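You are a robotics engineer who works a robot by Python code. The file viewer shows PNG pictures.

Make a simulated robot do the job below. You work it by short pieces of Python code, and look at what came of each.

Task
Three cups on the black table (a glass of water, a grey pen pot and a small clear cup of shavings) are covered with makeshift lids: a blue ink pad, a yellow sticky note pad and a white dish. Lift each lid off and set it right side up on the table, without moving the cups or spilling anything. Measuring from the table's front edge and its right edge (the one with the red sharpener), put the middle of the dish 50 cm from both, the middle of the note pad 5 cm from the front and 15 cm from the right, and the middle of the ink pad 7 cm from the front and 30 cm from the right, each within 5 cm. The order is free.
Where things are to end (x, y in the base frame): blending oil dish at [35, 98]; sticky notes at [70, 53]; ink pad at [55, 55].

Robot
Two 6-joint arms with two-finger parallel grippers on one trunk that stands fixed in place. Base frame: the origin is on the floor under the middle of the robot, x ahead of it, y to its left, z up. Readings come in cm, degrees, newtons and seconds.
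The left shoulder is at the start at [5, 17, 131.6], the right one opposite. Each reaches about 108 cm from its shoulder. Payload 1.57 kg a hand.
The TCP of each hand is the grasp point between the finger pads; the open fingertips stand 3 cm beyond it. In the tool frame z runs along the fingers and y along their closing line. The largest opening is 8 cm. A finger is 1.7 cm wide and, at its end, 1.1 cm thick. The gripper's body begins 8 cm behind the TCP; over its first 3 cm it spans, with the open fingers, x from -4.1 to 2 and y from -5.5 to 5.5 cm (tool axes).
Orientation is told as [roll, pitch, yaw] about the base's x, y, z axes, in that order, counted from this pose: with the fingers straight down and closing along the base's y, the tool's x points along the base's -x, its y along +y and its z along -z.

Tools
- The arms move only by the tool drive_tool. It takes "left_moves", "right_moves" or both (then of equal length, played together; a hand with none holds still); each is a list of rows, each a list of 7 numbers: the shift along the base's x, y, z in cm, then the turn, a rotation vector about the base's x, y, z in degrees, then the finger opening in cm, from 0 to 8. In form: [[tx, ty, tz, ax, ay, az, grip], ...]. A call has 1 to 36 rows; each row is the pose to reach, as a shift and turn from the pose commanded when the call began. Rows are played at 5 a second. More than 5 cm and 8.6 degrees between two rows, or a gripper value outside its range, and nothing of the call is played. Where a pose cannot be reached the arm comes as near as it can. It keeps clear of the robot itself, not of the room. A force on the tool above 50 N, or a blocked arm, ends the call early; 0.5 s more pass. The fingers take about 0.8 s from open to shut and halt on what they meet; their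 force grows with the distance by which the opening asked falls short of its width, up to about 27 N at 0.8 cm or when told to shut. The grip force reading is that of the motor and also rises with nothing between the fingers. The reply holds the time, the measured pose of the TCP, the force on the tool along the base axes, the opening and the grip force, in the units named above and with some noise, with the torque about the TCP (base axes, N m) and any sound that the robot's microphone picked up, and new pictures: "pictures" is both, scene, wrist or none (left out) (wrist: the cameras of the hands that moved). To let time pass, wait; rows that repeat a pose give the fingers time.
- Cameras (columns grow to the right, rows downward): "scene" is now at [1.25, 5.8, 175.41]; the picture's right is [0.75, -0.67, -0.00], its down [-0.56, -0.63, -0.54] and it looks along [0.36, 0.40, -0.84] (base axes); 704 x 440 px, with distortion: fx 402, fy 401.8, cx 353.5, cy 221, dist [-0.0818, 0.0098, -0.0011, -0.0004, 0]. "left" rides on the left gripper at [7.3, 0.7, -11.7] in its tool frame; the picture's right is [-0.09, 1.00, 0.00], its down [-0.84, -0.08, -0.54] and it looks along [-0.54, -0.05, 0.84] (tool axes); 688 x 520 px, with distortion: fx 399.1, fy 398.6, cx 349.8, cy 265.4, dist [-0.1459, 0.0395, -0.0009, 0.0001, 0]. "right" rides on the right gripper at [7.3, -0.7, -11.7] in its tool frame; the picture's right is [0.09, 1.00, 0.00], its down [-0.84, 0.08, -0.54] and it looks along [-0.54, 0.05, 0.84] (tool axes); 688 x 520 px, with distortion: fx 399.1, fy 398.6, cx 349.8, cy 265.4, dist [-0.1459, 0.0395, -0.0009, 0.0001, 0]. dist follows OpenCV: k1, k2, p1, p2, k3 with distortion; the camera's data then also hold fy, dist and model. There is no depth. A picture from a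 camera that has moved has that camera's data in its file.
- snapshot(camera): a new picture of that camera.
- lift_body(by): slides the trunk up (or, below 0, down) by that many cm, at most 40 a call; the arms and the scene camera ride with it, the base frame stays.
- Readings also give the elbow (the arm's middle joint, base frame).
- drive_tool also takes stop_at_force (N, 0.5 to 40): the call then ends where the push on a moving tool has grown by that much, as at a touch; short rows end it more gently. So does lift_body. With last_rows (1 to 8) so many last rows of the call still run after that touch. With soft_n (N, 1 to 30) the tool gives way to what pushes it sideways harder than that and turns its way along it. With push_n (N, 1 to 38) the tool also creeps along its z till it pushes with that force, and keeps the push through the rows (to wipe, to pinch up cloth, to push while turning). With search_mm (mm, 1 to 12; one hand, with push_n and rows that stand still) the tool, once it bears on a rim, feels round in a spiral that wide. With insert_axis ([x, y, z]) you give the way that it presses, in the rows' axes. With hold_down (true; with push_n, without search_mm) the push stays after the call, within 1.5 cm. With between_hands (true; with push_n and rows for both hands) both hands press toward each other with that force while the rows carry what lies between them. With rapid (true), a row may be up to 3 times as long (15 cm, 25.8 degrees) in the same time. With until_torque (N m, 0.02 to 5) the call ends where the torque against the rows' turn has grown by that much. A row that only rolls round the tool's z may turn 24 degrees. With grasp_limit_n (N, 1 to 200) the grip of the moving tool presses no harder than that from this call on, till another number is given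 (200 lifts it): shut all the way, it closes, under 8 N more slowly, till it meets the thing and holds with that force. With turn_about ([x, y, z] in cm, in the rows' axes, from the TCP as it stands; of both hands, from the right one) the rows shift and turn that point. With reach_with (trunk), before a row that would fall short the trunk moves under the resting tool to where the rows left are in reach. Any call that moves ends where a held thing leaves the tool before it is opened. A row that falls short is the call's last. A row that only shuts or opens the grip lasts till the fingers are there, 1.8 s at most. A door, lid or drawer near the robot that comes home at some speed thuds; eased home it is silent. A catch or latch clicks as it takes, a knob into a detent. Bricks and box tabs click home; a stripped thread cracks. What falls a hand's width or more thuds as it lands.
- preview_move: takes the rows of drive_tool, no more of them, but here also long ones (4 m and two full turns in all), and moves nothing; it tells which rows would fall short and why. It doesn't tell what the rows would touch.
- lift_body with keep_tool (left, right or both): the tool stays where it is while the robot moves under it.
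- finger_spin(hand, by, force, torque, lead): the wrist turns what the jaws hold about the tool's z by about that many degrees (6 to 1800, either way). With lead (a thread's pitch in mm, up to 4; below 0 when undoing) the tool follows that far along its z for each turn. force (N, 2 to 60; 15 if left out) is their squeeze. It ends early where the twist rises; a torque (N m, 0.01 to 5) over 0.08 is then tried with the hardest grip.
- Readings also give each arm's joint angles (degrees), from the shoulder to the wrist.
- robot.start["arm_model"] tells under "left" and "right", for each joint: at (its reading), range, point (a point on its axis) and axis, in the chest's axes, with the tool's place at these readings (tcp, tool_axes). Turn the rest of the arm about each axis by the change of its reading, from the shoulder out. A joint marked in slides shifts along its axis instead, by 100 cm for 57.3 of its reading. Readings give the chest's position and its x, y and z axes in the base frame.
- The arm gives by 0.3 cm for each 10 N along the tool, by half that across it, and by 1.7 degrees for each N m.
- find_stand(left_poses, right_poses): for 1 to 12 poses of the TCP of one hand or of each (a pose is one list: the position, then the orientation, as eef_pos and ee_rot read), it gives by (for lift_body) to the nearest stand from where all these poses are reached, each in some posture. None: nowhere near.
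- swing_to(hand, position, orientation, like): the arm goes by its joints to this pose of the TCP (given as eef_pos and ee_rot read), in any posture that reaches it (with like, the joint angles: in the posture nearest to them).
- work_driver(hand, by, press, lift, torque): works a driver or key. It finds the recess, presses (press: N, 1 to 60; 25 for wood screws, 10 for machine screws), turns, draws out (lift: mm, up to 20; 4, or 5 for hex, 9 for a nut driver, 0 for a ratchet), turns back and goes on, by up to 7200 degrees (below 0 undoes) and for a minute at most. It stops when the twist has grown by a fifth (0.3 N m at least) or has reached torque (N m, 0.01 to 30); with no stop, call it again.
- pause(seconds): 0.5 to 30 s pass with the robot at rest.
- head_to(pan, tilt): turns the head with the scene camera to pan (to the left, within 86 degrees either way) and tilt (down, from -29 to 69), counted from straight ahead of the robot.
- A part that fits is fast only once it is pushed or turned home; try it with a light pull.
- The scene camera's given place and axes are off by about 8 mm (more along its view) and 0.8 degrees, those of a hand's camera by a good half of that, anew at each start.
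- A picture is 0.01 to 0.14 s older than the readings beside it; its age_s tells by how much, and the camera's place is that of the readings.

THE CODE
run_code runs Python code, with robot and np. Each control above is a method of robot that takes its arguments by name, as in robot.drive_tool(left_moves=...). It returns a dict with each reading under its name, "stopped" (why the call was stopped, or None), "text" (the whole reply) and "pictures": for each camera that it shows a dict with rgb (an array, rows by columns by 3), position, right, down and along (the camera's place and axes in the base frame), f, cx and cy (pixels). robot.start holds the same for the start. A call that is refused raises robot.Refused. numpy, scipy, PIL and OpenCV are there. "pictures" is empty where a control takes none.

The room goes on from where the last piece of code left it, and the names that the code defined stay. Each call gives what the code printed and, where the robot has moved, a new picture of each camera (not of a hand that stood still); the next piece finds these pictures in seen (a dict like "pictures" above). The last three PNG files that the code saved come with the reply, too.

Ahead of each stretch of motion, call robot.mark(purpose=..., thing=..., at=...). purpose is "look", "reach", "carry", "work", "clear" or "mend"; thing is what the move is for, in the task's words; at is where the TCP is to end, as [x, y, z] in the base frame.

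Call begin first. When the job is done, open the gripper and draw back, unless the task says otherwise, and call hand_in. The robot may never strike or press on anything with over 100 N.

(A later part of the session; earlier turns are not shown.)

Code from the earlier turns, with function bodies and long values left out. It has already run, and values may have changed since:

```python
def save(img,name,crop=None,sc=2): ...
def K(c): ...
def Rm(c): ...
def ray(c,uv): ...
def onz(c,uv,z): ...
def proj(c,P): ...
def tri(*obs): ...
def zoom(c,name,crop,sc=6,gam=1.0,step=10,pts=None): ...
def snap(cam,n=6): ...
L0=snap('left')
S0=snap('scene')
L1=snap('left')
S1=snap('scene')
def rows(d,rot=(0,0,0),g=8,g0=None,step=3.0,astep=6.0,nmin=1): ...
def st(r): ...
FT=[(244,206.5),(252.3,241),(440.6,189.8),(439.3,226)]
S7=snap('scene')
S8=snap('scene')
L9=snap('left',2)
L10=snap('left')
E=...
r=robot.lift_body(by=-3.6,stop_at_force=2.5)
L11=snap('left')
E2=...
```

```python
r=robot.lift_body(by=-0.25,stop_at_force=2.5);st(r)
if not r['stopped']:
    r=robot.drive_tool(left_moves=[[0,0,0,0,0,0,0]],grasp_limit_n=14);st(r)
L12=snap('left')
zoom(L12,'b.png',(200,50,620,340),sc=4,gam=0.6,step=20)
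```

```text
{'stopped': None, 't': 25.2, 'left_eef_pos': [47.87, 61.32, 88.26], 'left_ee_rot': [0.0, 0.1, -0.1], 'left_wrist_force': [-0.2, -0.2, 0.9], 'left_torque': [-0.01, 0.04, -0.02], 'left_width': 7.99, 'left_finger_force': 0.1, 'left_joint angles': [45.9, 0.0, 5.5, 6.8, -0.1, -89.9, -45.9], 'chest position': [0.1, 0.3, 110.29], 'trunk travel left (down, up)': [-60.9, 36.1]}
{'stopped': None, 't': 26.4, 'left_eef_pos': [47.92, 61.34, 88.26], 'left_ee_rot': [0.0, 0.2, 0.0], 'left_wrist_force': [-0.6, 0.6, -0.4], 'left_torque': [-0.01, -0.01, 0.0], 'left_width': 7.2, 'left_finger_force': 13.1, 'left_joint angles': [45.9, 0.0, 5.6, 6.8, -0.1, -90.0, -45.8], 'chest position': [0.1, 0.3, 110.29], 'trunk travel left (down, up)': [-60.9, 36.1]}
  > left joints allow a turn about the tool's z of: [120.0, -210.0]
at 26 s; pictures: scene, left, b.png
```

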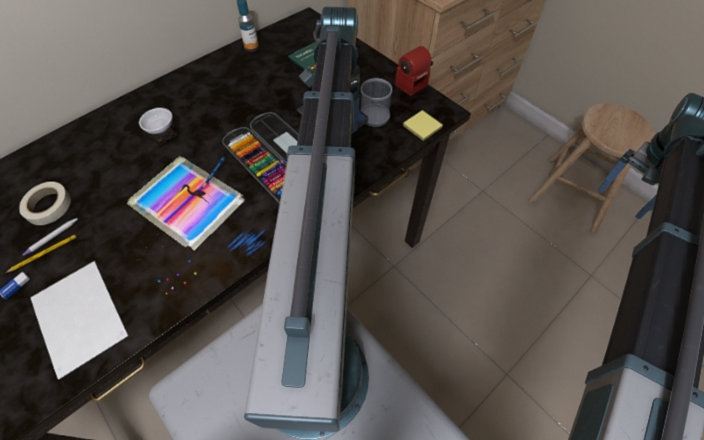

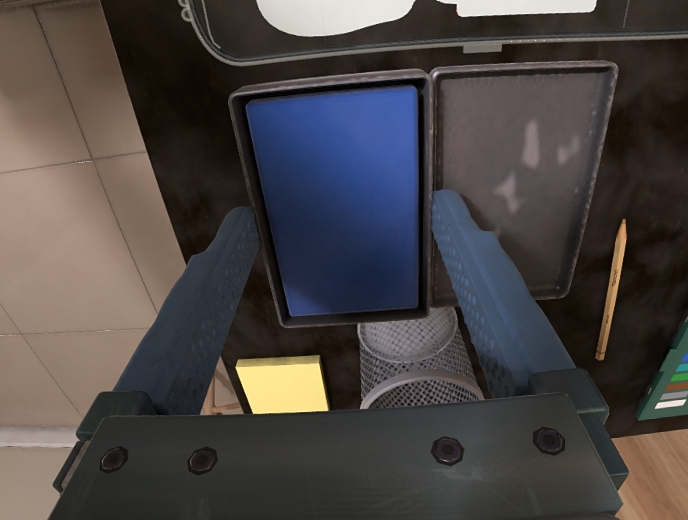

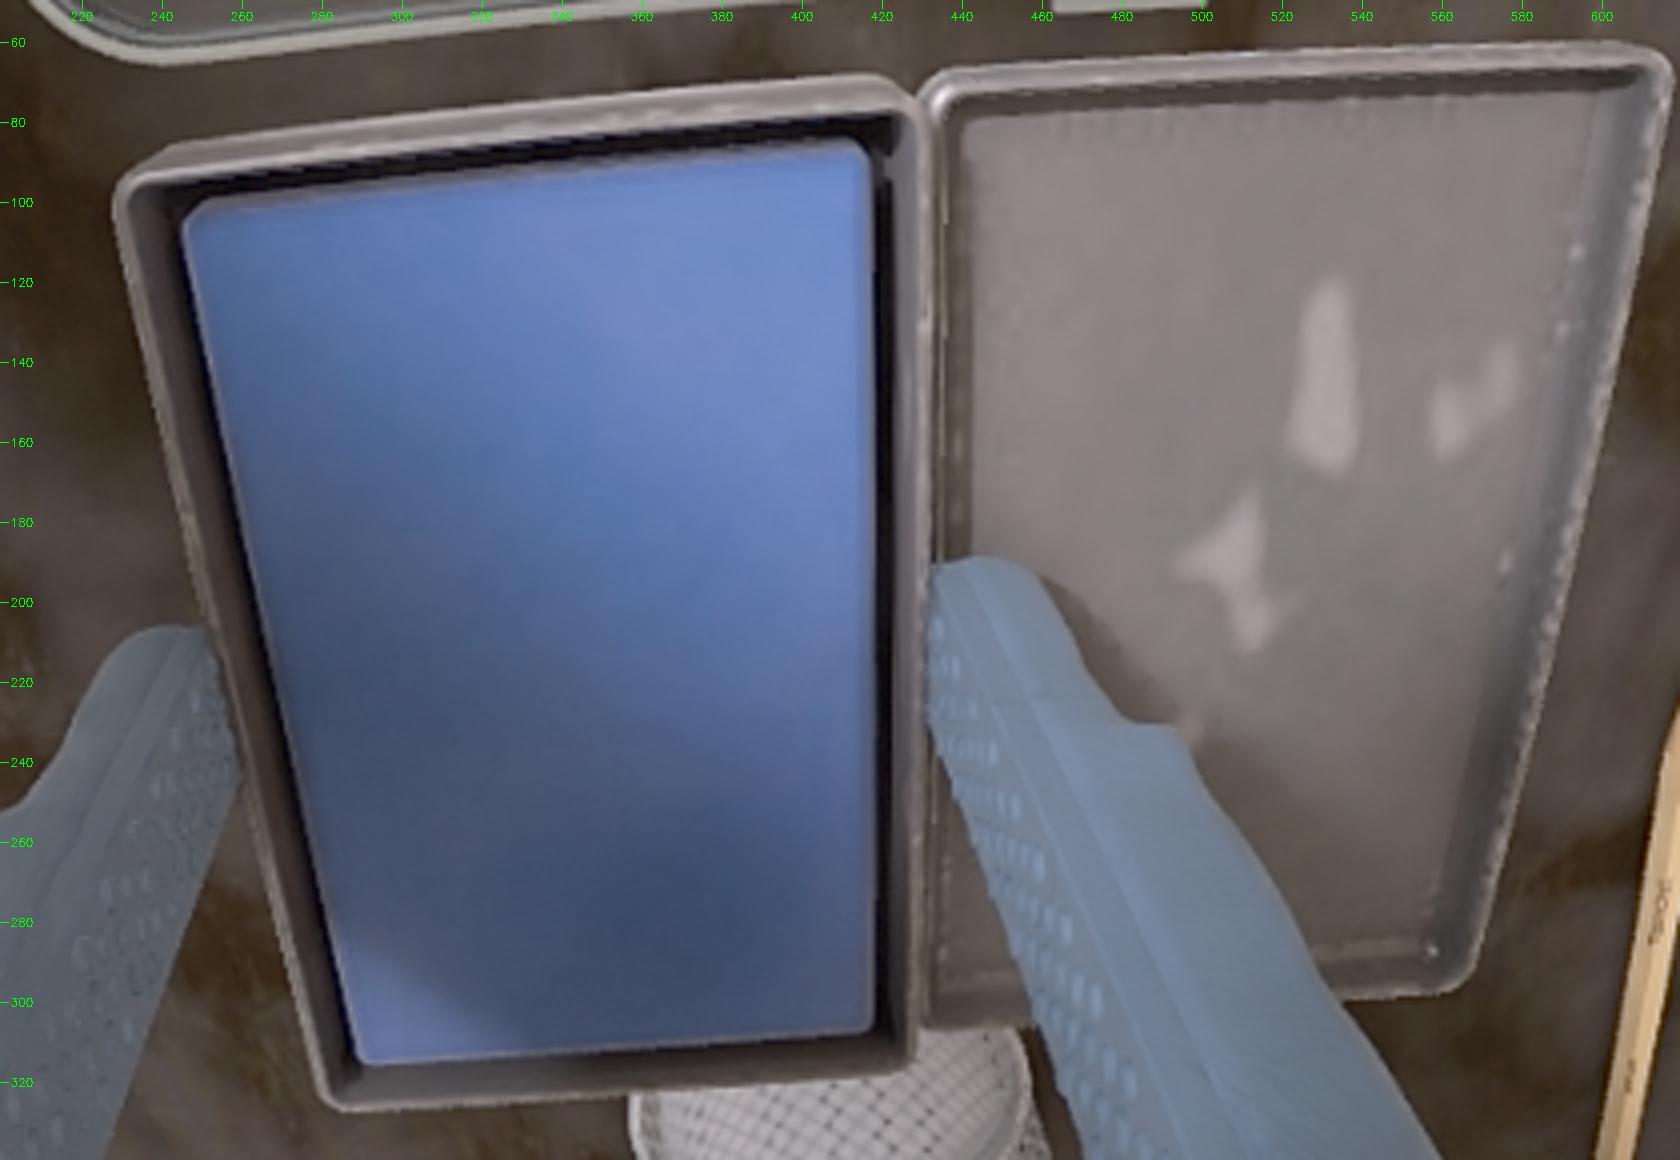

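```python
robot.mark(purpose="carry",thing="blue ink pad",at=[58.3,54.6,78.7])
r=robot.lift_body(by=2.8);st(r)
L13=snap('left')
zoom(L13,'b.png',(200,50,620,340),sc=4,gam=0.6,step=20)
```

```text
{'stopped': None, 't': 27.4, 'left_eef_pos': [48.1, 61.16, 90.96], 'left_ee_rot': [0.0, 0.1, 0.0], 'left_wrist_force': [0.4, 0.0, -1.3], 'left_torque': [0.02, 0.0, -0.02], 'left_width': 7.2, 'left_finger_force': 12.9, 'left_joint angles': [45.9, 0.0, 5.6, 6.8, -0.1, -90.0, -45.8], 'chest position': [0.19, 0.07, 112.95], 'trunk travel left (down, up)': [-63.7, 33.3]}
at 27 s; pictures: scene, right, left, b.png
```

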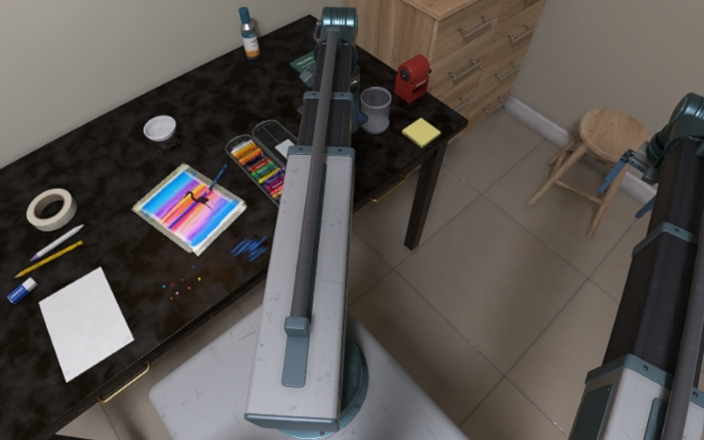

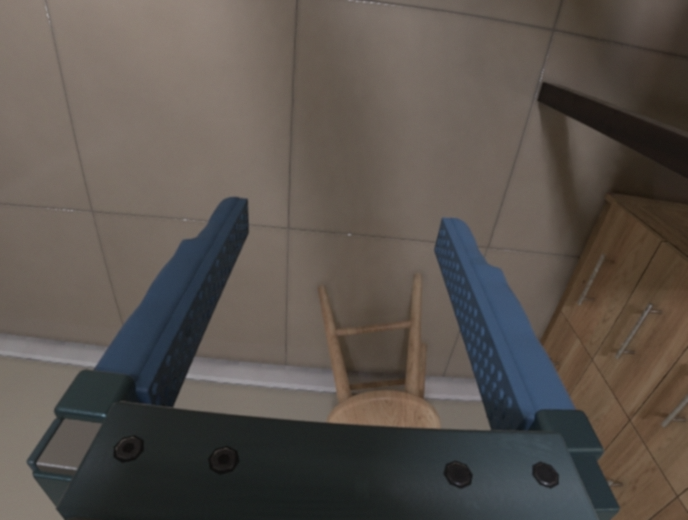

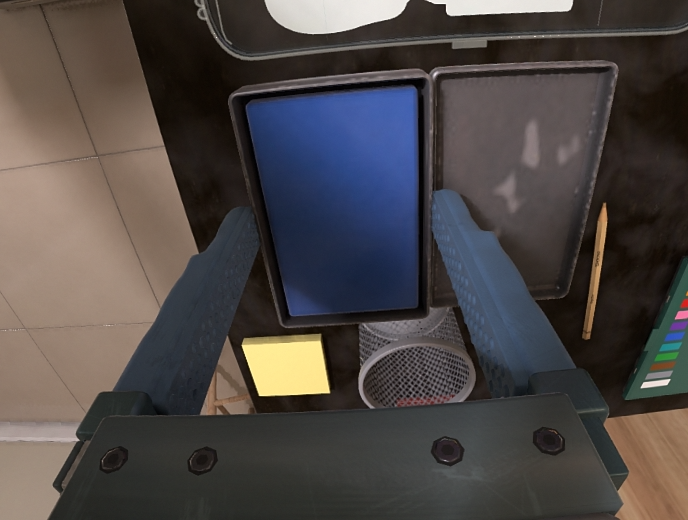

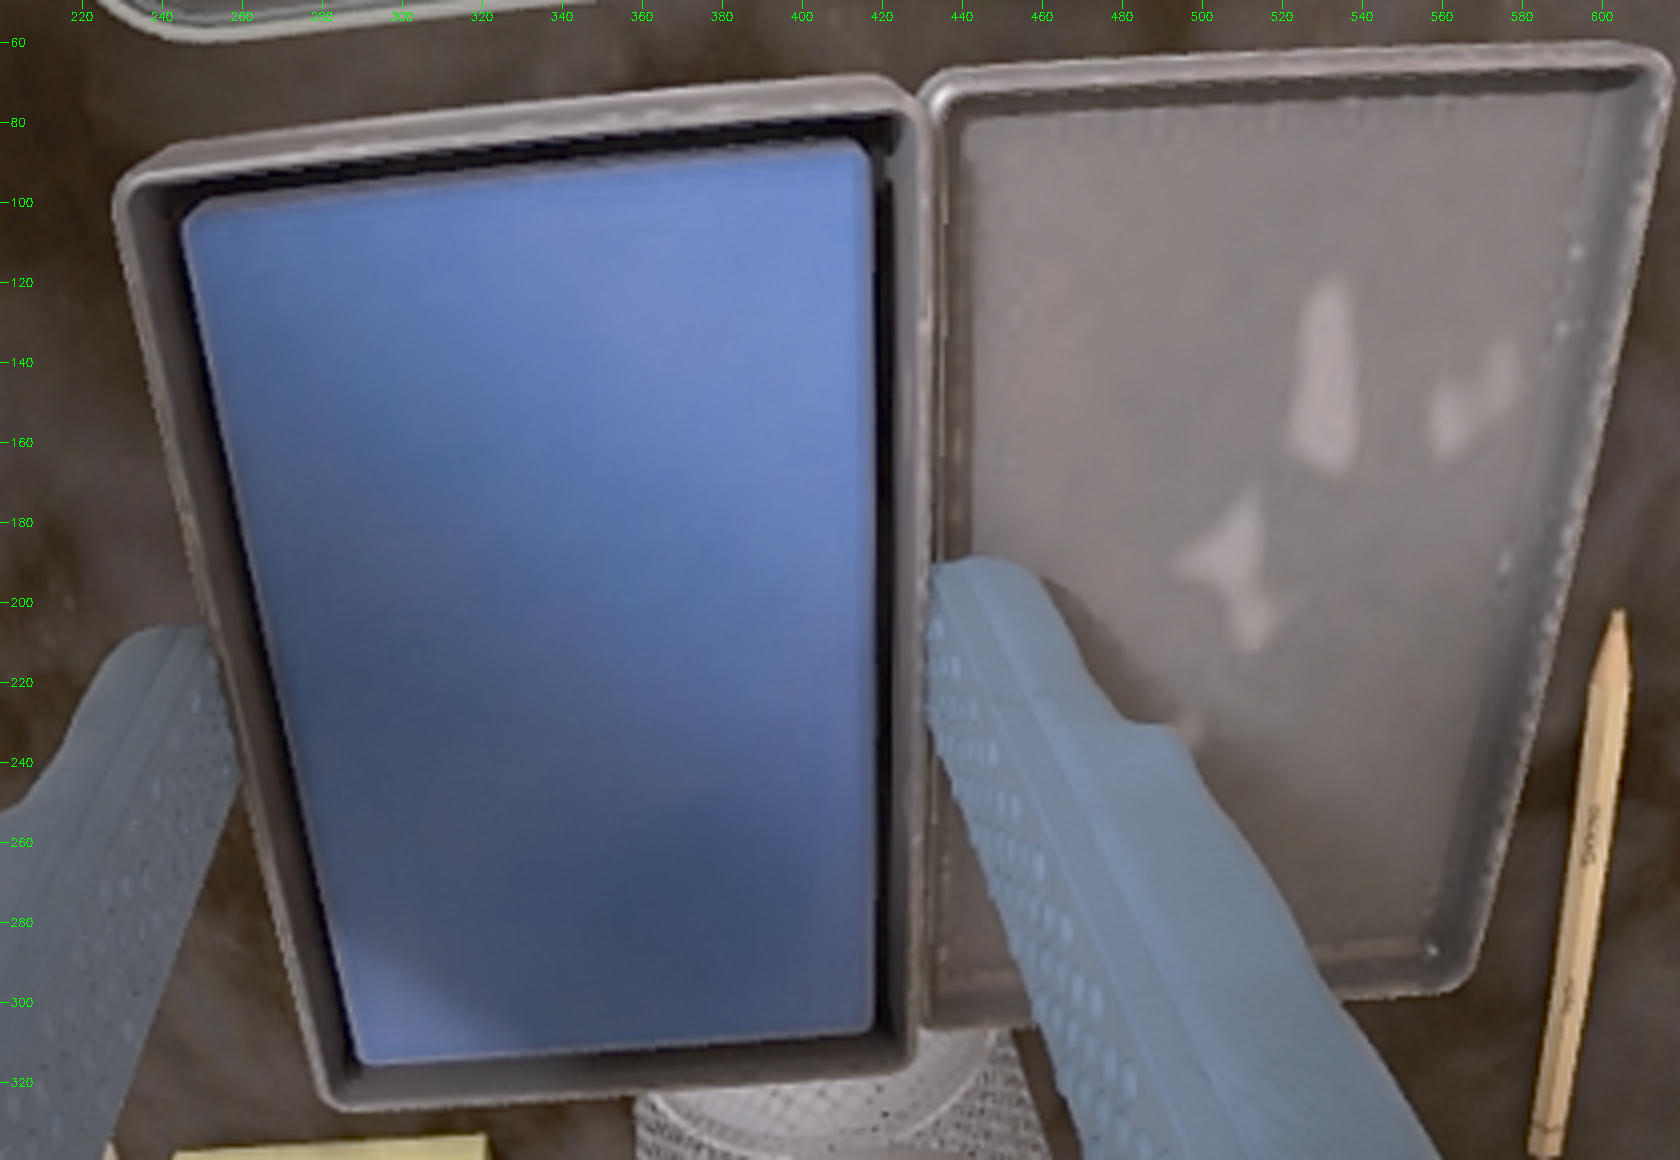

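```python
mv=rows([58.1-48.0,54.3-61.3,0],rot=(0,0,90),g=0,astep=7.5)
print(len(mv),robot.preview_move(left_moves=mv)['text'])
r=robot.drive_tool(left_moves=mv);st(r)
L14=snap('left');S14=snap('scene')
print(L14['position'])
zoom(L14,'b.png',(100,20,688,440),sc=3,gam=0.6,step=20)
```

```text
18 every row is in reach
{'stopped': None, 't': 31.5, 'left_eef_pos': [58.18, 54.38, 90.87], 'left_ee_rot': [0.4, 0.1, 89.9], 'left_wrist_force': [0.5, 0.1, -0.2], 'left_torque': [0.03, -0.03, 0.01], 'left_width': 7.2, 'left_finger_force': 12.9, 'left_joint angles': [35.1, 0.0, 6.5, 7.7, -0.1, -90.3, 54.7], 'chest position': [0.2, 0.05, 112.95], 'trunk travel left (down, up)': [-63.7, 33.3]}
  > left joints allow a turn about the tool's z of: [220.0, -110.0]
[ 57.49  47.07 102.76]
at 31 s; pictures: scene, left, b.png
```

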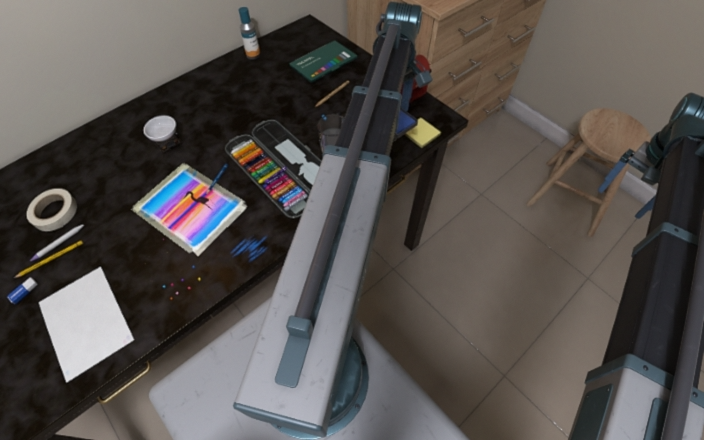

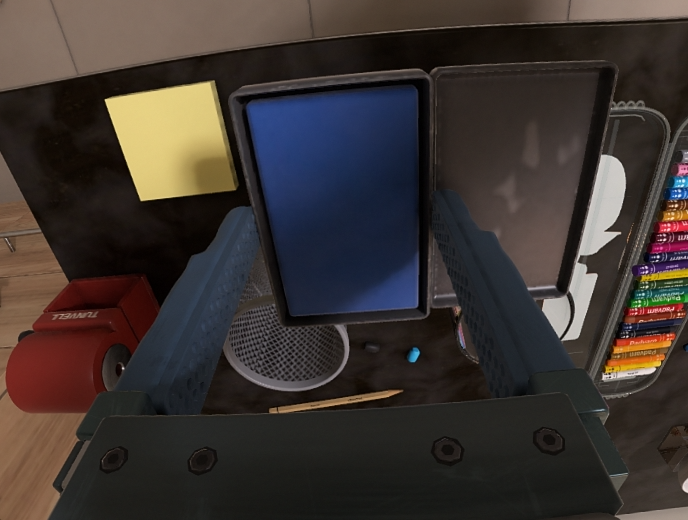

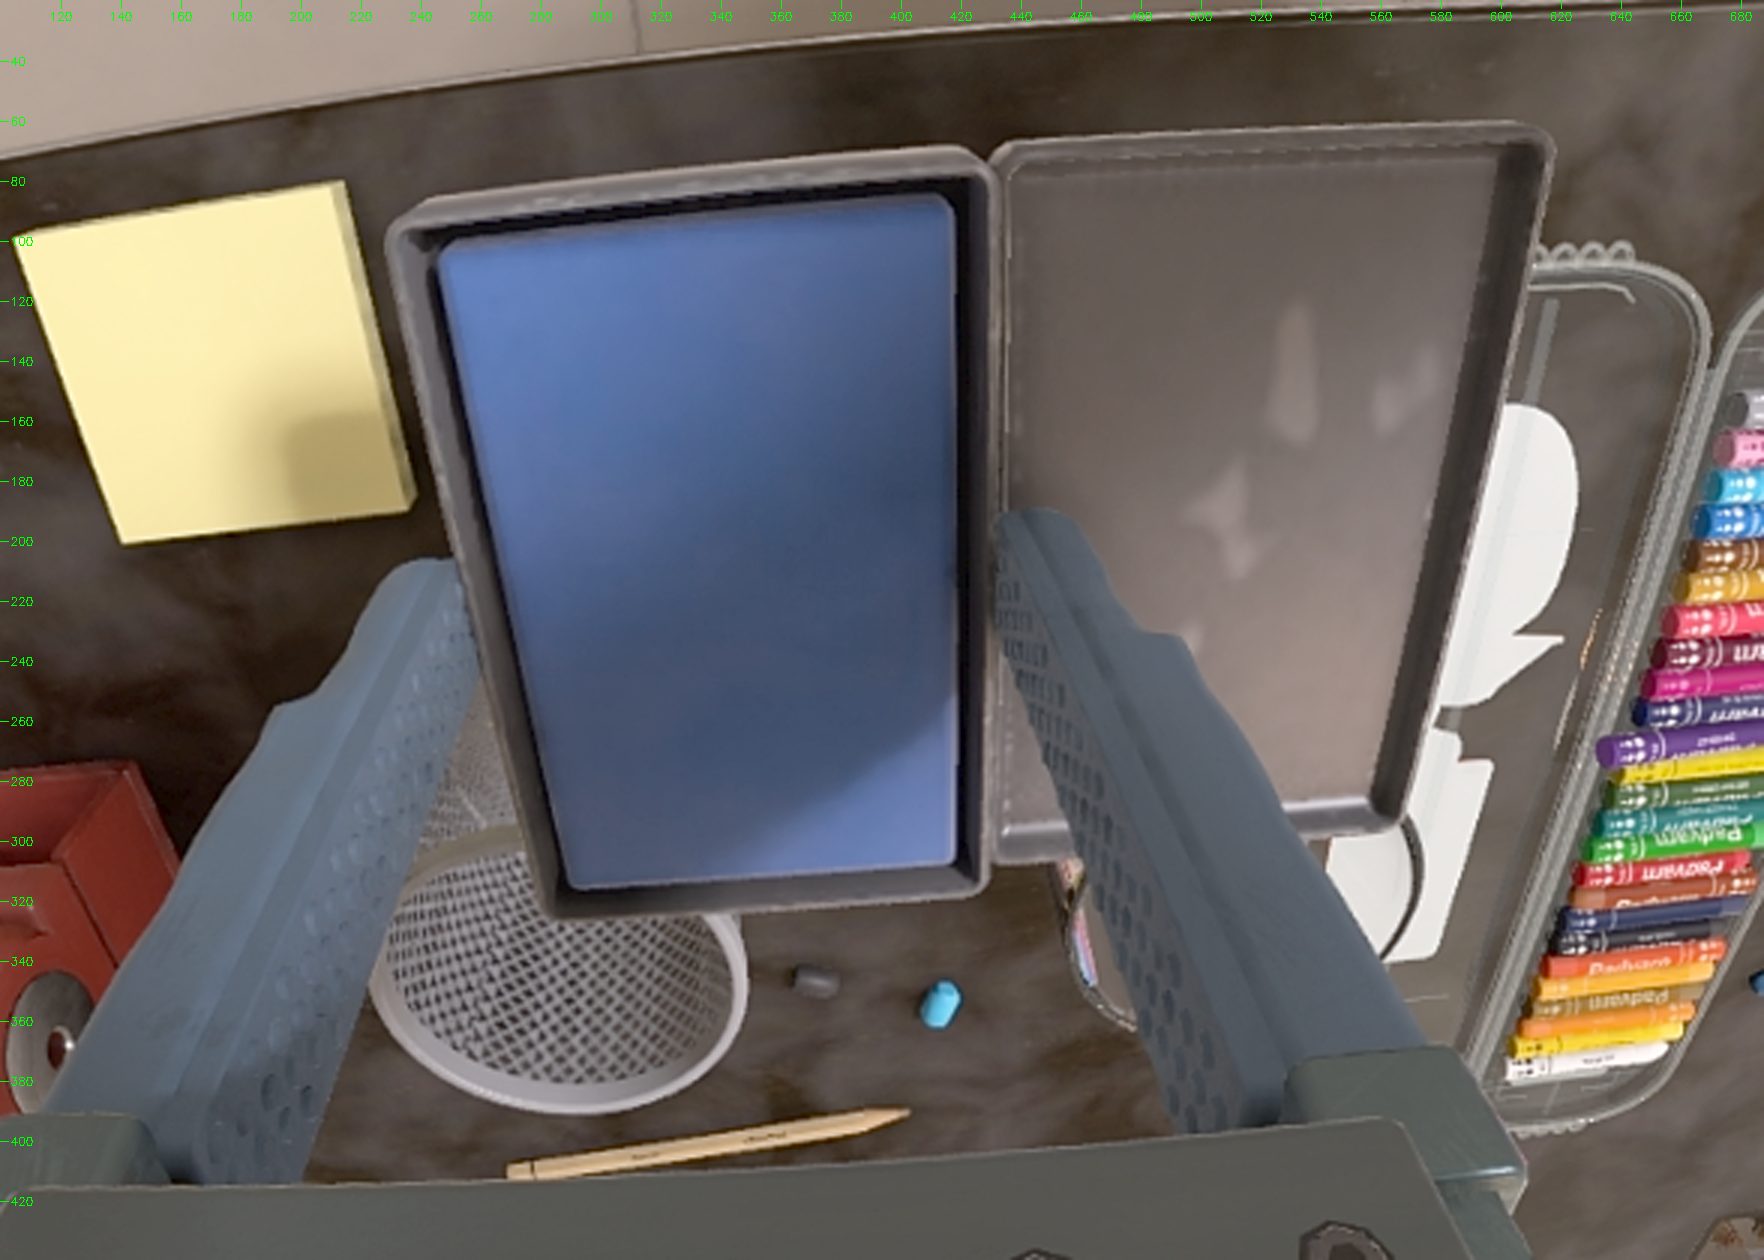

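```python
def circ(P):
    P=np.array(P)[:,:2];A=np.c_[2*P,np.ones(len(P))];b=(P**2).sum(1);x=np.linalg.lstsq(A,b,rcond=None)[0]
    R=np.sqrt(x[2]+x[0]**2+x[1]**2);return x[:2].round(2),round(float(R),2),round(float(np.std(np.linalg.norm(P-x[:2],axis=1))),3)
print('glass',circ([onz(L14,p,84.4) for p in [(569,293),(573.5,312),(569,330),(563,339),(478,363),(463,355),(455,338),(457,320)]]))
print('pot',circ([onz(L14,p,84.3) for p in [(223,342),(349,348),(295,390.5),(250,380),(335,376),(345,328)]]))
print('pad',[onz(L14,p,z).round(2) for p,z in [((283,327),88.35),((427,317),88.35),((566,297),87.75),((616,62),87.75),((228,95),88.35)]])
print('edge',[onz(L14,p,74.7).round(2) for p in [(100,73),(312,38),(560,22)]])
print('crayon box',[onz(L10,p,75.5).round(2) for p in [(250,60),(460,47),(640,33)]])
```

```text
glass (array([48.65, 64.28]), 3.82, 0.05)
pot (array([63.21, 64.75]), 4.1, 0.058)
pad [array([61.82, 59.45, 88.35]), array([54.95, 59.52, 88.35]), array([47.86, 59.57, 87.75]), array([47.85, 48.86, 87.75]), array([61.83, 48.86, 88.35])]
edge [array([74.51, 47.82, 74.7 ]), array([59.81, 47.71, 74.7 ]), array([43.84, 47.82, 74.7 ])]
crayon box [array([42.12, 55.63, 75.5 ]), array([42.57, 69.41, 75.5 ]), array([42.13, 81.78, 75.5 ])]
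at 31 s; pictures: none, as the robot has not moved
```

```python
r=robot.lift_body(by=-11.0);st(r)
if not r['stopped']:
    r=robot.lift_body(by=-2.2,stop_at_force=2.5);st(r)
L15=snap('left',2)
```

```text
{'stopped': None, 't': 33.2, 'left_eef_pos': [58.06, 54.42, 80.03], 'left_ee_rot': [0.4, 0.1, 89.8], 'left_wrist_force': [0.0, -0.2, -0.6], 'left_torque': [-0.01, -0.02, 0.01], 'left_width': 7.2, 'left_finger_force': 13.5, 'left_joint angles': [35.1, 0.0, 6.5, 7.7, -0.1, -90.3, 54.6], 'chest position': [0.05, 0.07, 102.16], 'trunk travel left (down, up)': [-52.7, 44.3]}
{'stopped': 'the force on the tool changed by as much as was asked; the commanded pose is now the measured one', 't': 34.8, 'left_eef_pos': [58.15, 54.41, 79.16], 'left_ee_rot': [0.4, 0.1, 89.8], 'left_wrist_force': [-0.1, 0.1, -0.7], 'left_torque': [-0.02, -0.04, 0.02], 'left_width': 7.21, 'left_finger_force': 13.6, 'left_joint angles': [35.0, 0.0, 6.5, 7.7, -0.1, -90.3, 54.7], 'chest position': [0.11, 0.09, 101.16], 'trunk travel left (down, up)': [-51.7, 45.3]}
  > stopped: the force on the tool changed by as much as was asked; the commanded pose is now the measured one
at 35 s; pictures: scene, right, left
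```

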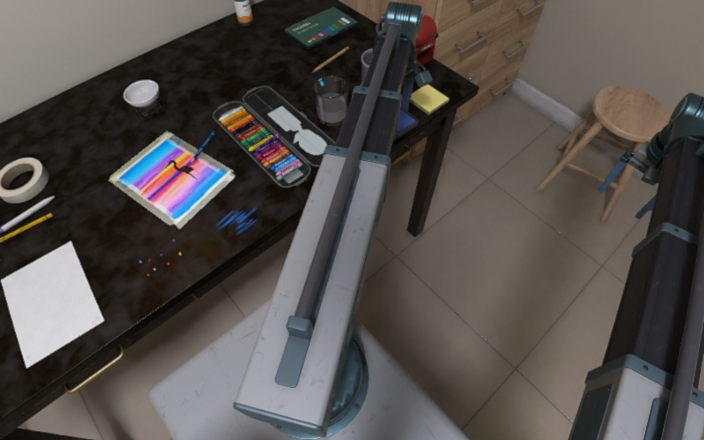

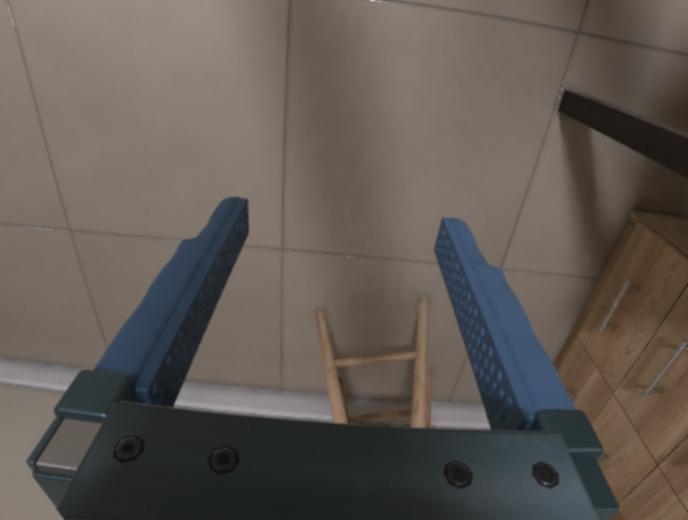

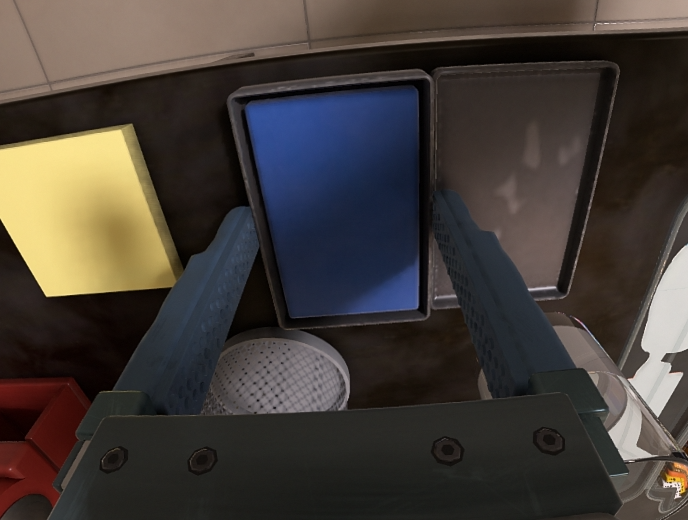

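```python
robot.mark(purpose="clear",thing="blue ink pad",at=[58.1,54.4,91.5])
r=robot.drive_tool(left_moves=[[0,0,0,0,0,0,8]]);st(r)
L16=r['pictures'].get('left') or snap('left',1)
r=robot.lift_body(by=12.5);st(r)
L17=snap('left',3)
from scipy.ndimage import map_coordinates
def outline(c,ctr,R=30,thr=None,n=72):
    g=c['rgb'].astype(float).mean(2);pts=[]
    for a in np.linspace(0,2*np.pi,n,endpoint=False):
        rr=np.arange(0,R,0.05);u=ctr[0]+rr*np.cos(a);v=ctr[1]+rr*np.sin(a)
        pr=map_coordinates(g,[v,u],order=1);i=np.argmax(pr<thr);pts.append((u[i],v[i]))
    return np.array(pts)
for c,ctr in ((S0,(182.6,170.5)),(S1,(165,137)),(S8,(139,90))):
    o=outline(c,ctr,thr=100)
    far=o[30:70]
    for z in (80,81,82): print(z,circ([onz(c,p,z) for p in far]))
zoom(S8,'a.png',(105,62,180,127),sc=14,gam=0.55)
zoom(L14,'b.png',(630,400,688,520),sc=8,gam=0.55)
save(L16['rgb'],'c.png',sc=1)
```

```text
{'stopped': None, 't': 35.7, 'left_eef_pos': [58.16, 54.39, 79.17], 'left_ee_rot': [0.4, 0.2, 89.8], 'left_wrist_force': [0.1, 0.6, 0.4], 'left_torque': [-0.01, 0.0, -0.03], 'left_width': 7.98, 'left_finger_force': 0.1, 'left_joint angles': [35.0, 0.0, 6.6, 7.7, -0.1, -90.3, 54.7], 'chest position': [0.11, 0.09, 101.17], 'trunk travel left (down, up)': [-51.7, 45.3]}
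  > left joints allow a turn about the tool's z of: [220.0, -110.0]
{'stopped': None, 't': 37.6, 'left_eef_pos': [58.14, 54.33, 91.4], 'left_ee_rot': [0.4, 0.2, 89.8], 'left_wrist_force': [0.5, -0.2, 0.5], 'left_torque': [0.03, -0.01, -0.01], 'left_width': 7.98, 'left_finger_force': 0.0, 'left_joint angles': [35.1, 0.0, 6.6, 7.7, -0.1, -90.4, 54.7], 'chest position': [0.14, 0.06, 113.69], 'trunk travel left (down, up)': [-64.2, 32.8]}
80 (array([ 14.61, 100.79]), 4.41, 0.037)
81 (array([14.47, 99.8 ]), 4.36, 0.036)
82 (array([14.33, 98.8 ]), 4.32, 0.036)
80 (array([ 14.7 , 101.09]), 4.43, 0.036)
81 (array([14.54, 99.91]), 4.37, 0.036)
82 (array([14.37, 98.74]), 4.32, 0.036)
80 (array([ 14.83, 101.7 ]), 4.46, 0.048)
81 (array([ 14.62, 100.2 ]), 4.39, 0.048)
82 (array([14.41, 98.71]), 4.32, 0.047)
at 38 s; pictures: scene, right, left, a.png, b.png, c.png
```

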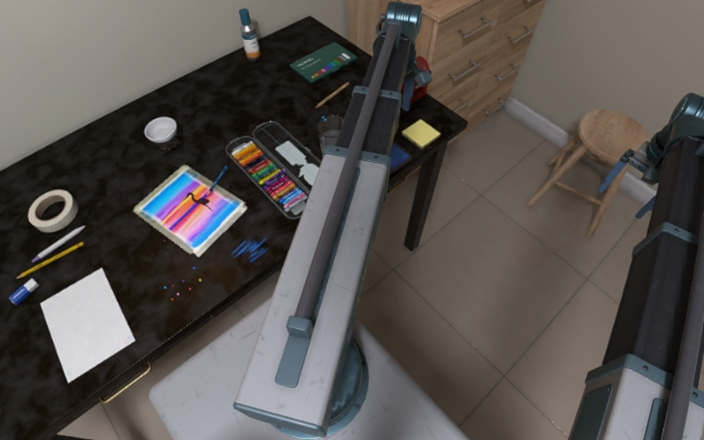

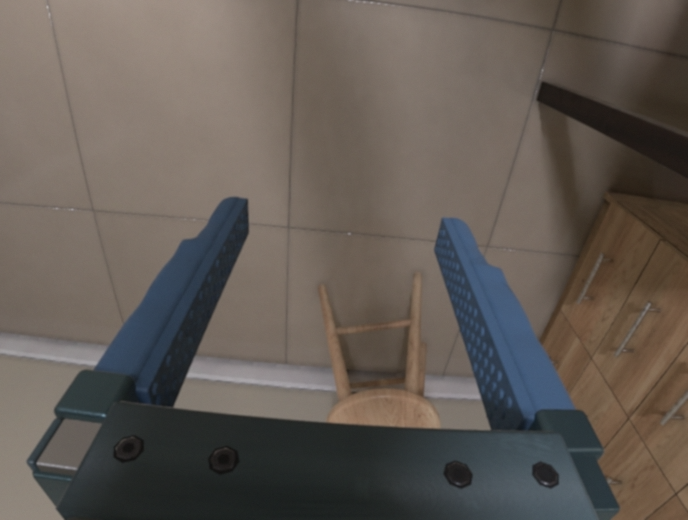

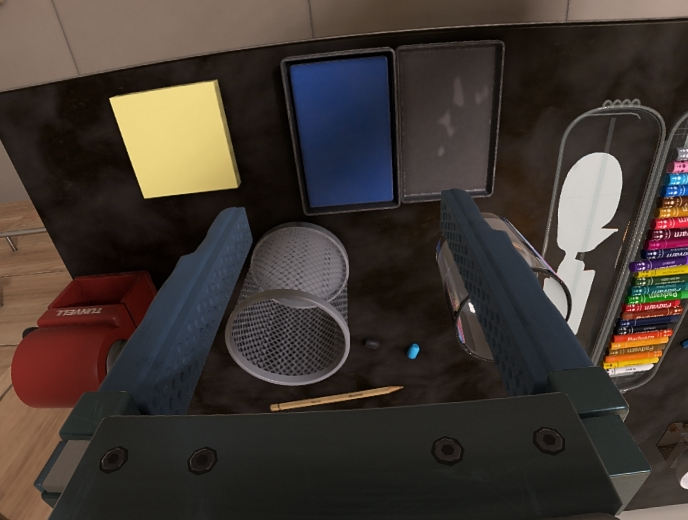

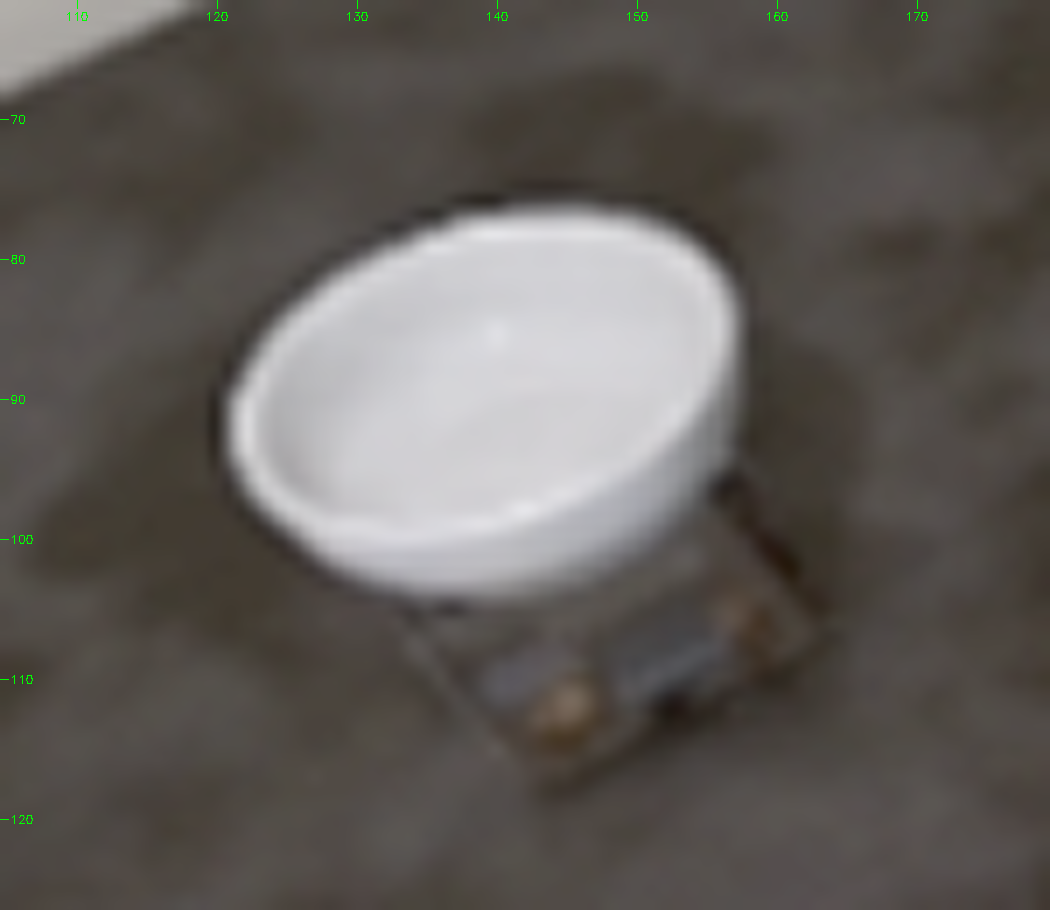

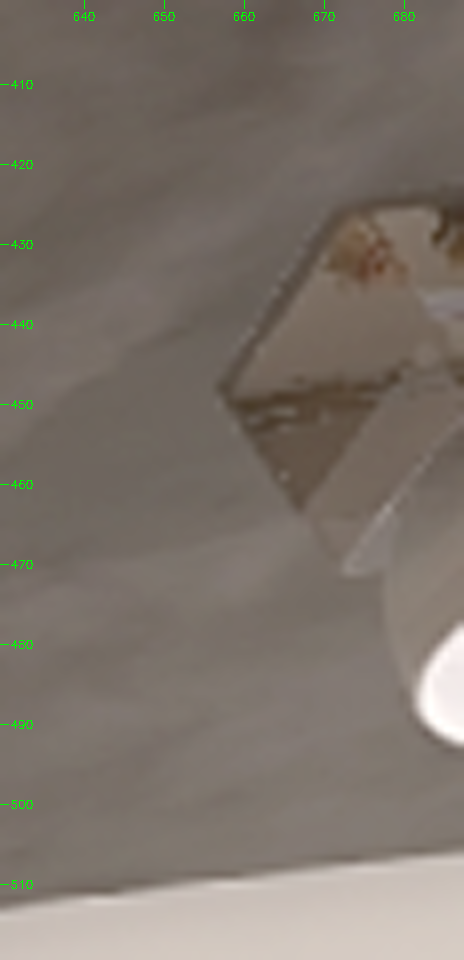

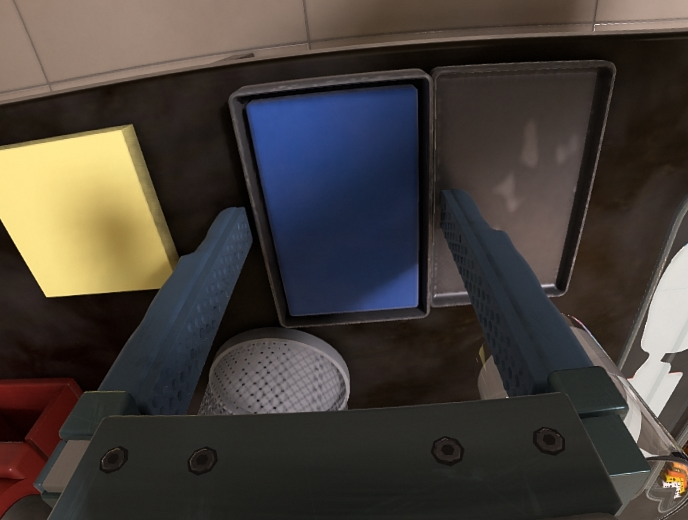

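```python
robot.mark(purpose="reach",thing="white dish",at=[19,98.5,83.3])
r=robot.drive_tool(left_moves=rows([17-58.1,87-54.35,0],g=8,step=4.6));st(r)
L18=snap('left');S18=snap('scene',3)
print(L18['position'],proj(L18,[14.4,98.5,81.5]))
zoom(L18,'b.png',(280,230,470,400),sc=7,gam=0.8,step=10)
```

```text
{'stopped': None, 't': 41.8, 'left_eef_pos': [16.89, 86.9, 91.5], 'left_ee_rot': [0.4, 0.2, 89.8], 'left_wrist_force': [-0.4, 0.3, 0.3], 'left_torque': [0.03, -0.03, 0.01], 'left_width': 7.98, 'left_finger_force': 0.1, 'left_joint angles': [80.3, 0.0, 8.3, 9.4, -0.3, -90.2, 9.4], 'chest position': [0.14, 0.15, 113.57], 'trunk travel left (down, up)': [-64.2, 32.8]}
  > left joints allow a turn about the tool's z of: [180.0, -160.0]
[ 16.15  79.73 103.24] [[398.15412441 318.7458074 ]]
at 42 s; pictures: scene, left, b.png
```

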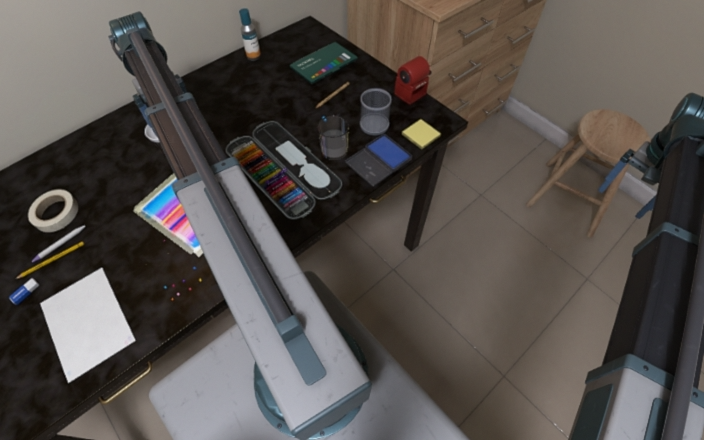

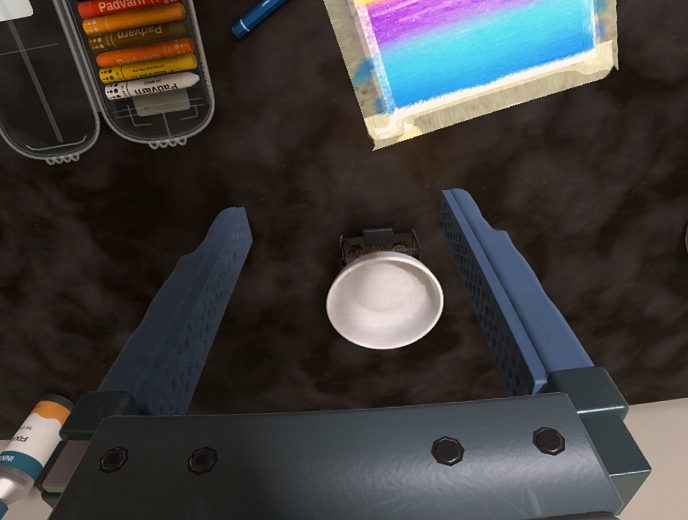

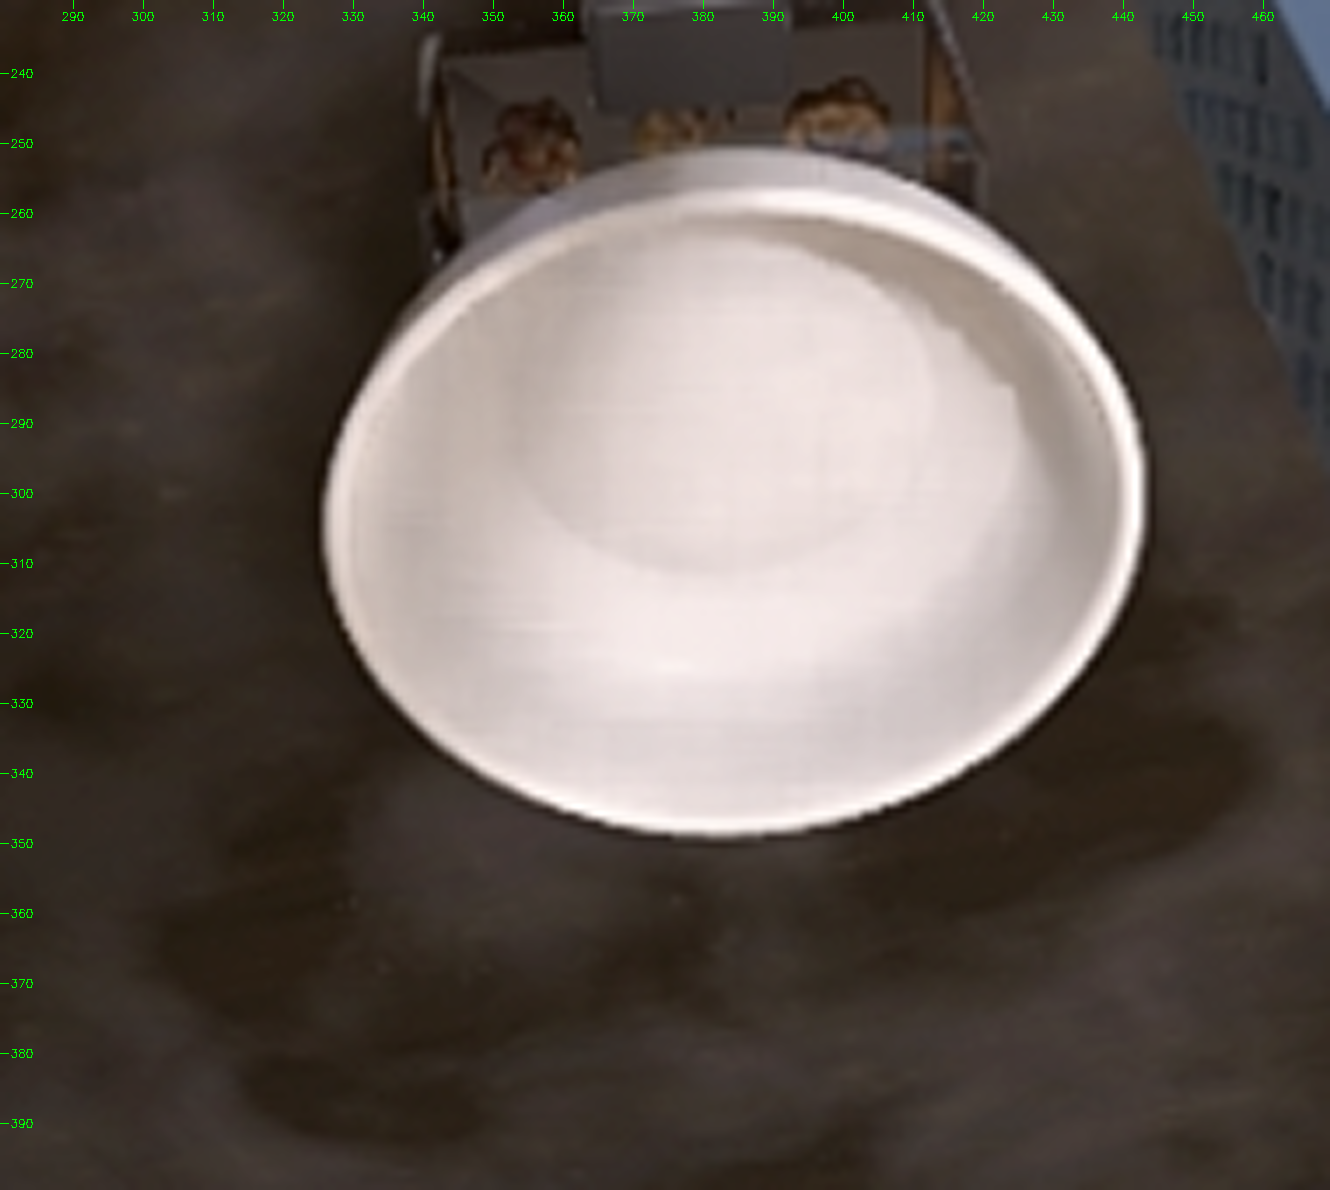

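```python
o18=outline(L18,(384,302),R=75,thr=110,n=120)
far=np.r_[o18[:64],o18[-4:]]
for z in (81,81.5,82,82.5): print(z,circ([onz(L18,p,z) for p in far]),'near rim',onz(L18,(388,256.3),z).round(2),onz(L18,(388,259.8),z).round(2))
fl=[(352,288),(358,302),(370,309.5),(382,311.5),(396,308.5),(408,299),(413,285)]
for z in (78.5,79,79.5,80,80.5): print('floor',z,circ([onz(L18,p,z) for p in fl]))
print('near silhouette',[onz(L18,(387,250.4),z).round(2) for z in (81,80.5,80,79.5,79)])
print('cup',[onz(L18,p,z).round(2) for p,z in [((340,235),75),((412,228),75),((341,267),79),((421,255),79)]])
o8=outline(S8,(139,90),thr=80)
for z in (81.5,81,80.5,80,79.5,79):
    P=np.array([onz(S8,p,z) for p in o8]); c0=circ([onz(S8,p,81.7) for p in o8[30:70]])[0]
    print(z,np.linalg.norm(P[8:20,:2]-c0,axis=1).min().round(2))
zoom(L18,'b.png',(315,215,455,360),sc=9,gam=0.5,step=10)
zoom(L18,'c.png',(315,215,455,360),sc=9,gam=3,step=10)
```

```text
81 (array([15.27, 97.7 ]), 4.17, 0.02) near rim [14.86 93.51 81.  ] [14.87 93.78 81.  ]
81.5 (array([15.29, 97.3 ]), 4.08, 0.02) near rim [14.89 93.2  81.5 ] [14.9  93.47 81.5 ]
82 (array([15.31, 96.89]), 3.98, 0.019) near rim [14.92 92.89 82.  ] [14.93 93.15 82.  ]
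82.5 (array([15.33, 96.49]), 3.89, 0.019) near rim [14.95 92.58 82.5 ] [14.96 92.83 82.5 ]
floor 78.5 (array([15.25, 97.85]), 2.33, 0.014)
floor 79 (array([15.27, 97.48]), 2.29, 0.014)
floor 79.5 (array([15.29, 97.12]), 2.24, 0.013)
floor 80 (array([15.31, 96.75]), 2.19, 0.013)
floor 80.5 (array([15.33, 96.38]), 2.15, 0.013)
near silhouette [array([14.9 , 93.06, 81.  ]), array([14.87, 93.36, 80.5 ]), array([14.85, 93.66, 80.  ]), array([14.82, 93.96, 79.5 ]), array([14.79, 94.26, 79.  ])]
cup [array([18.25, 94.83, 75.  ]), array([12.47, 94.78, 75.  ]), array([18.17, 95.31, 79.  ]), array([12.38, 94.88, 79.  ])]
81.5 5.72
81 5.06
80.5 4.42
80 3.76
79.5 3.09
79 2.4
at 42 s; pictures: b.png, c.png
```

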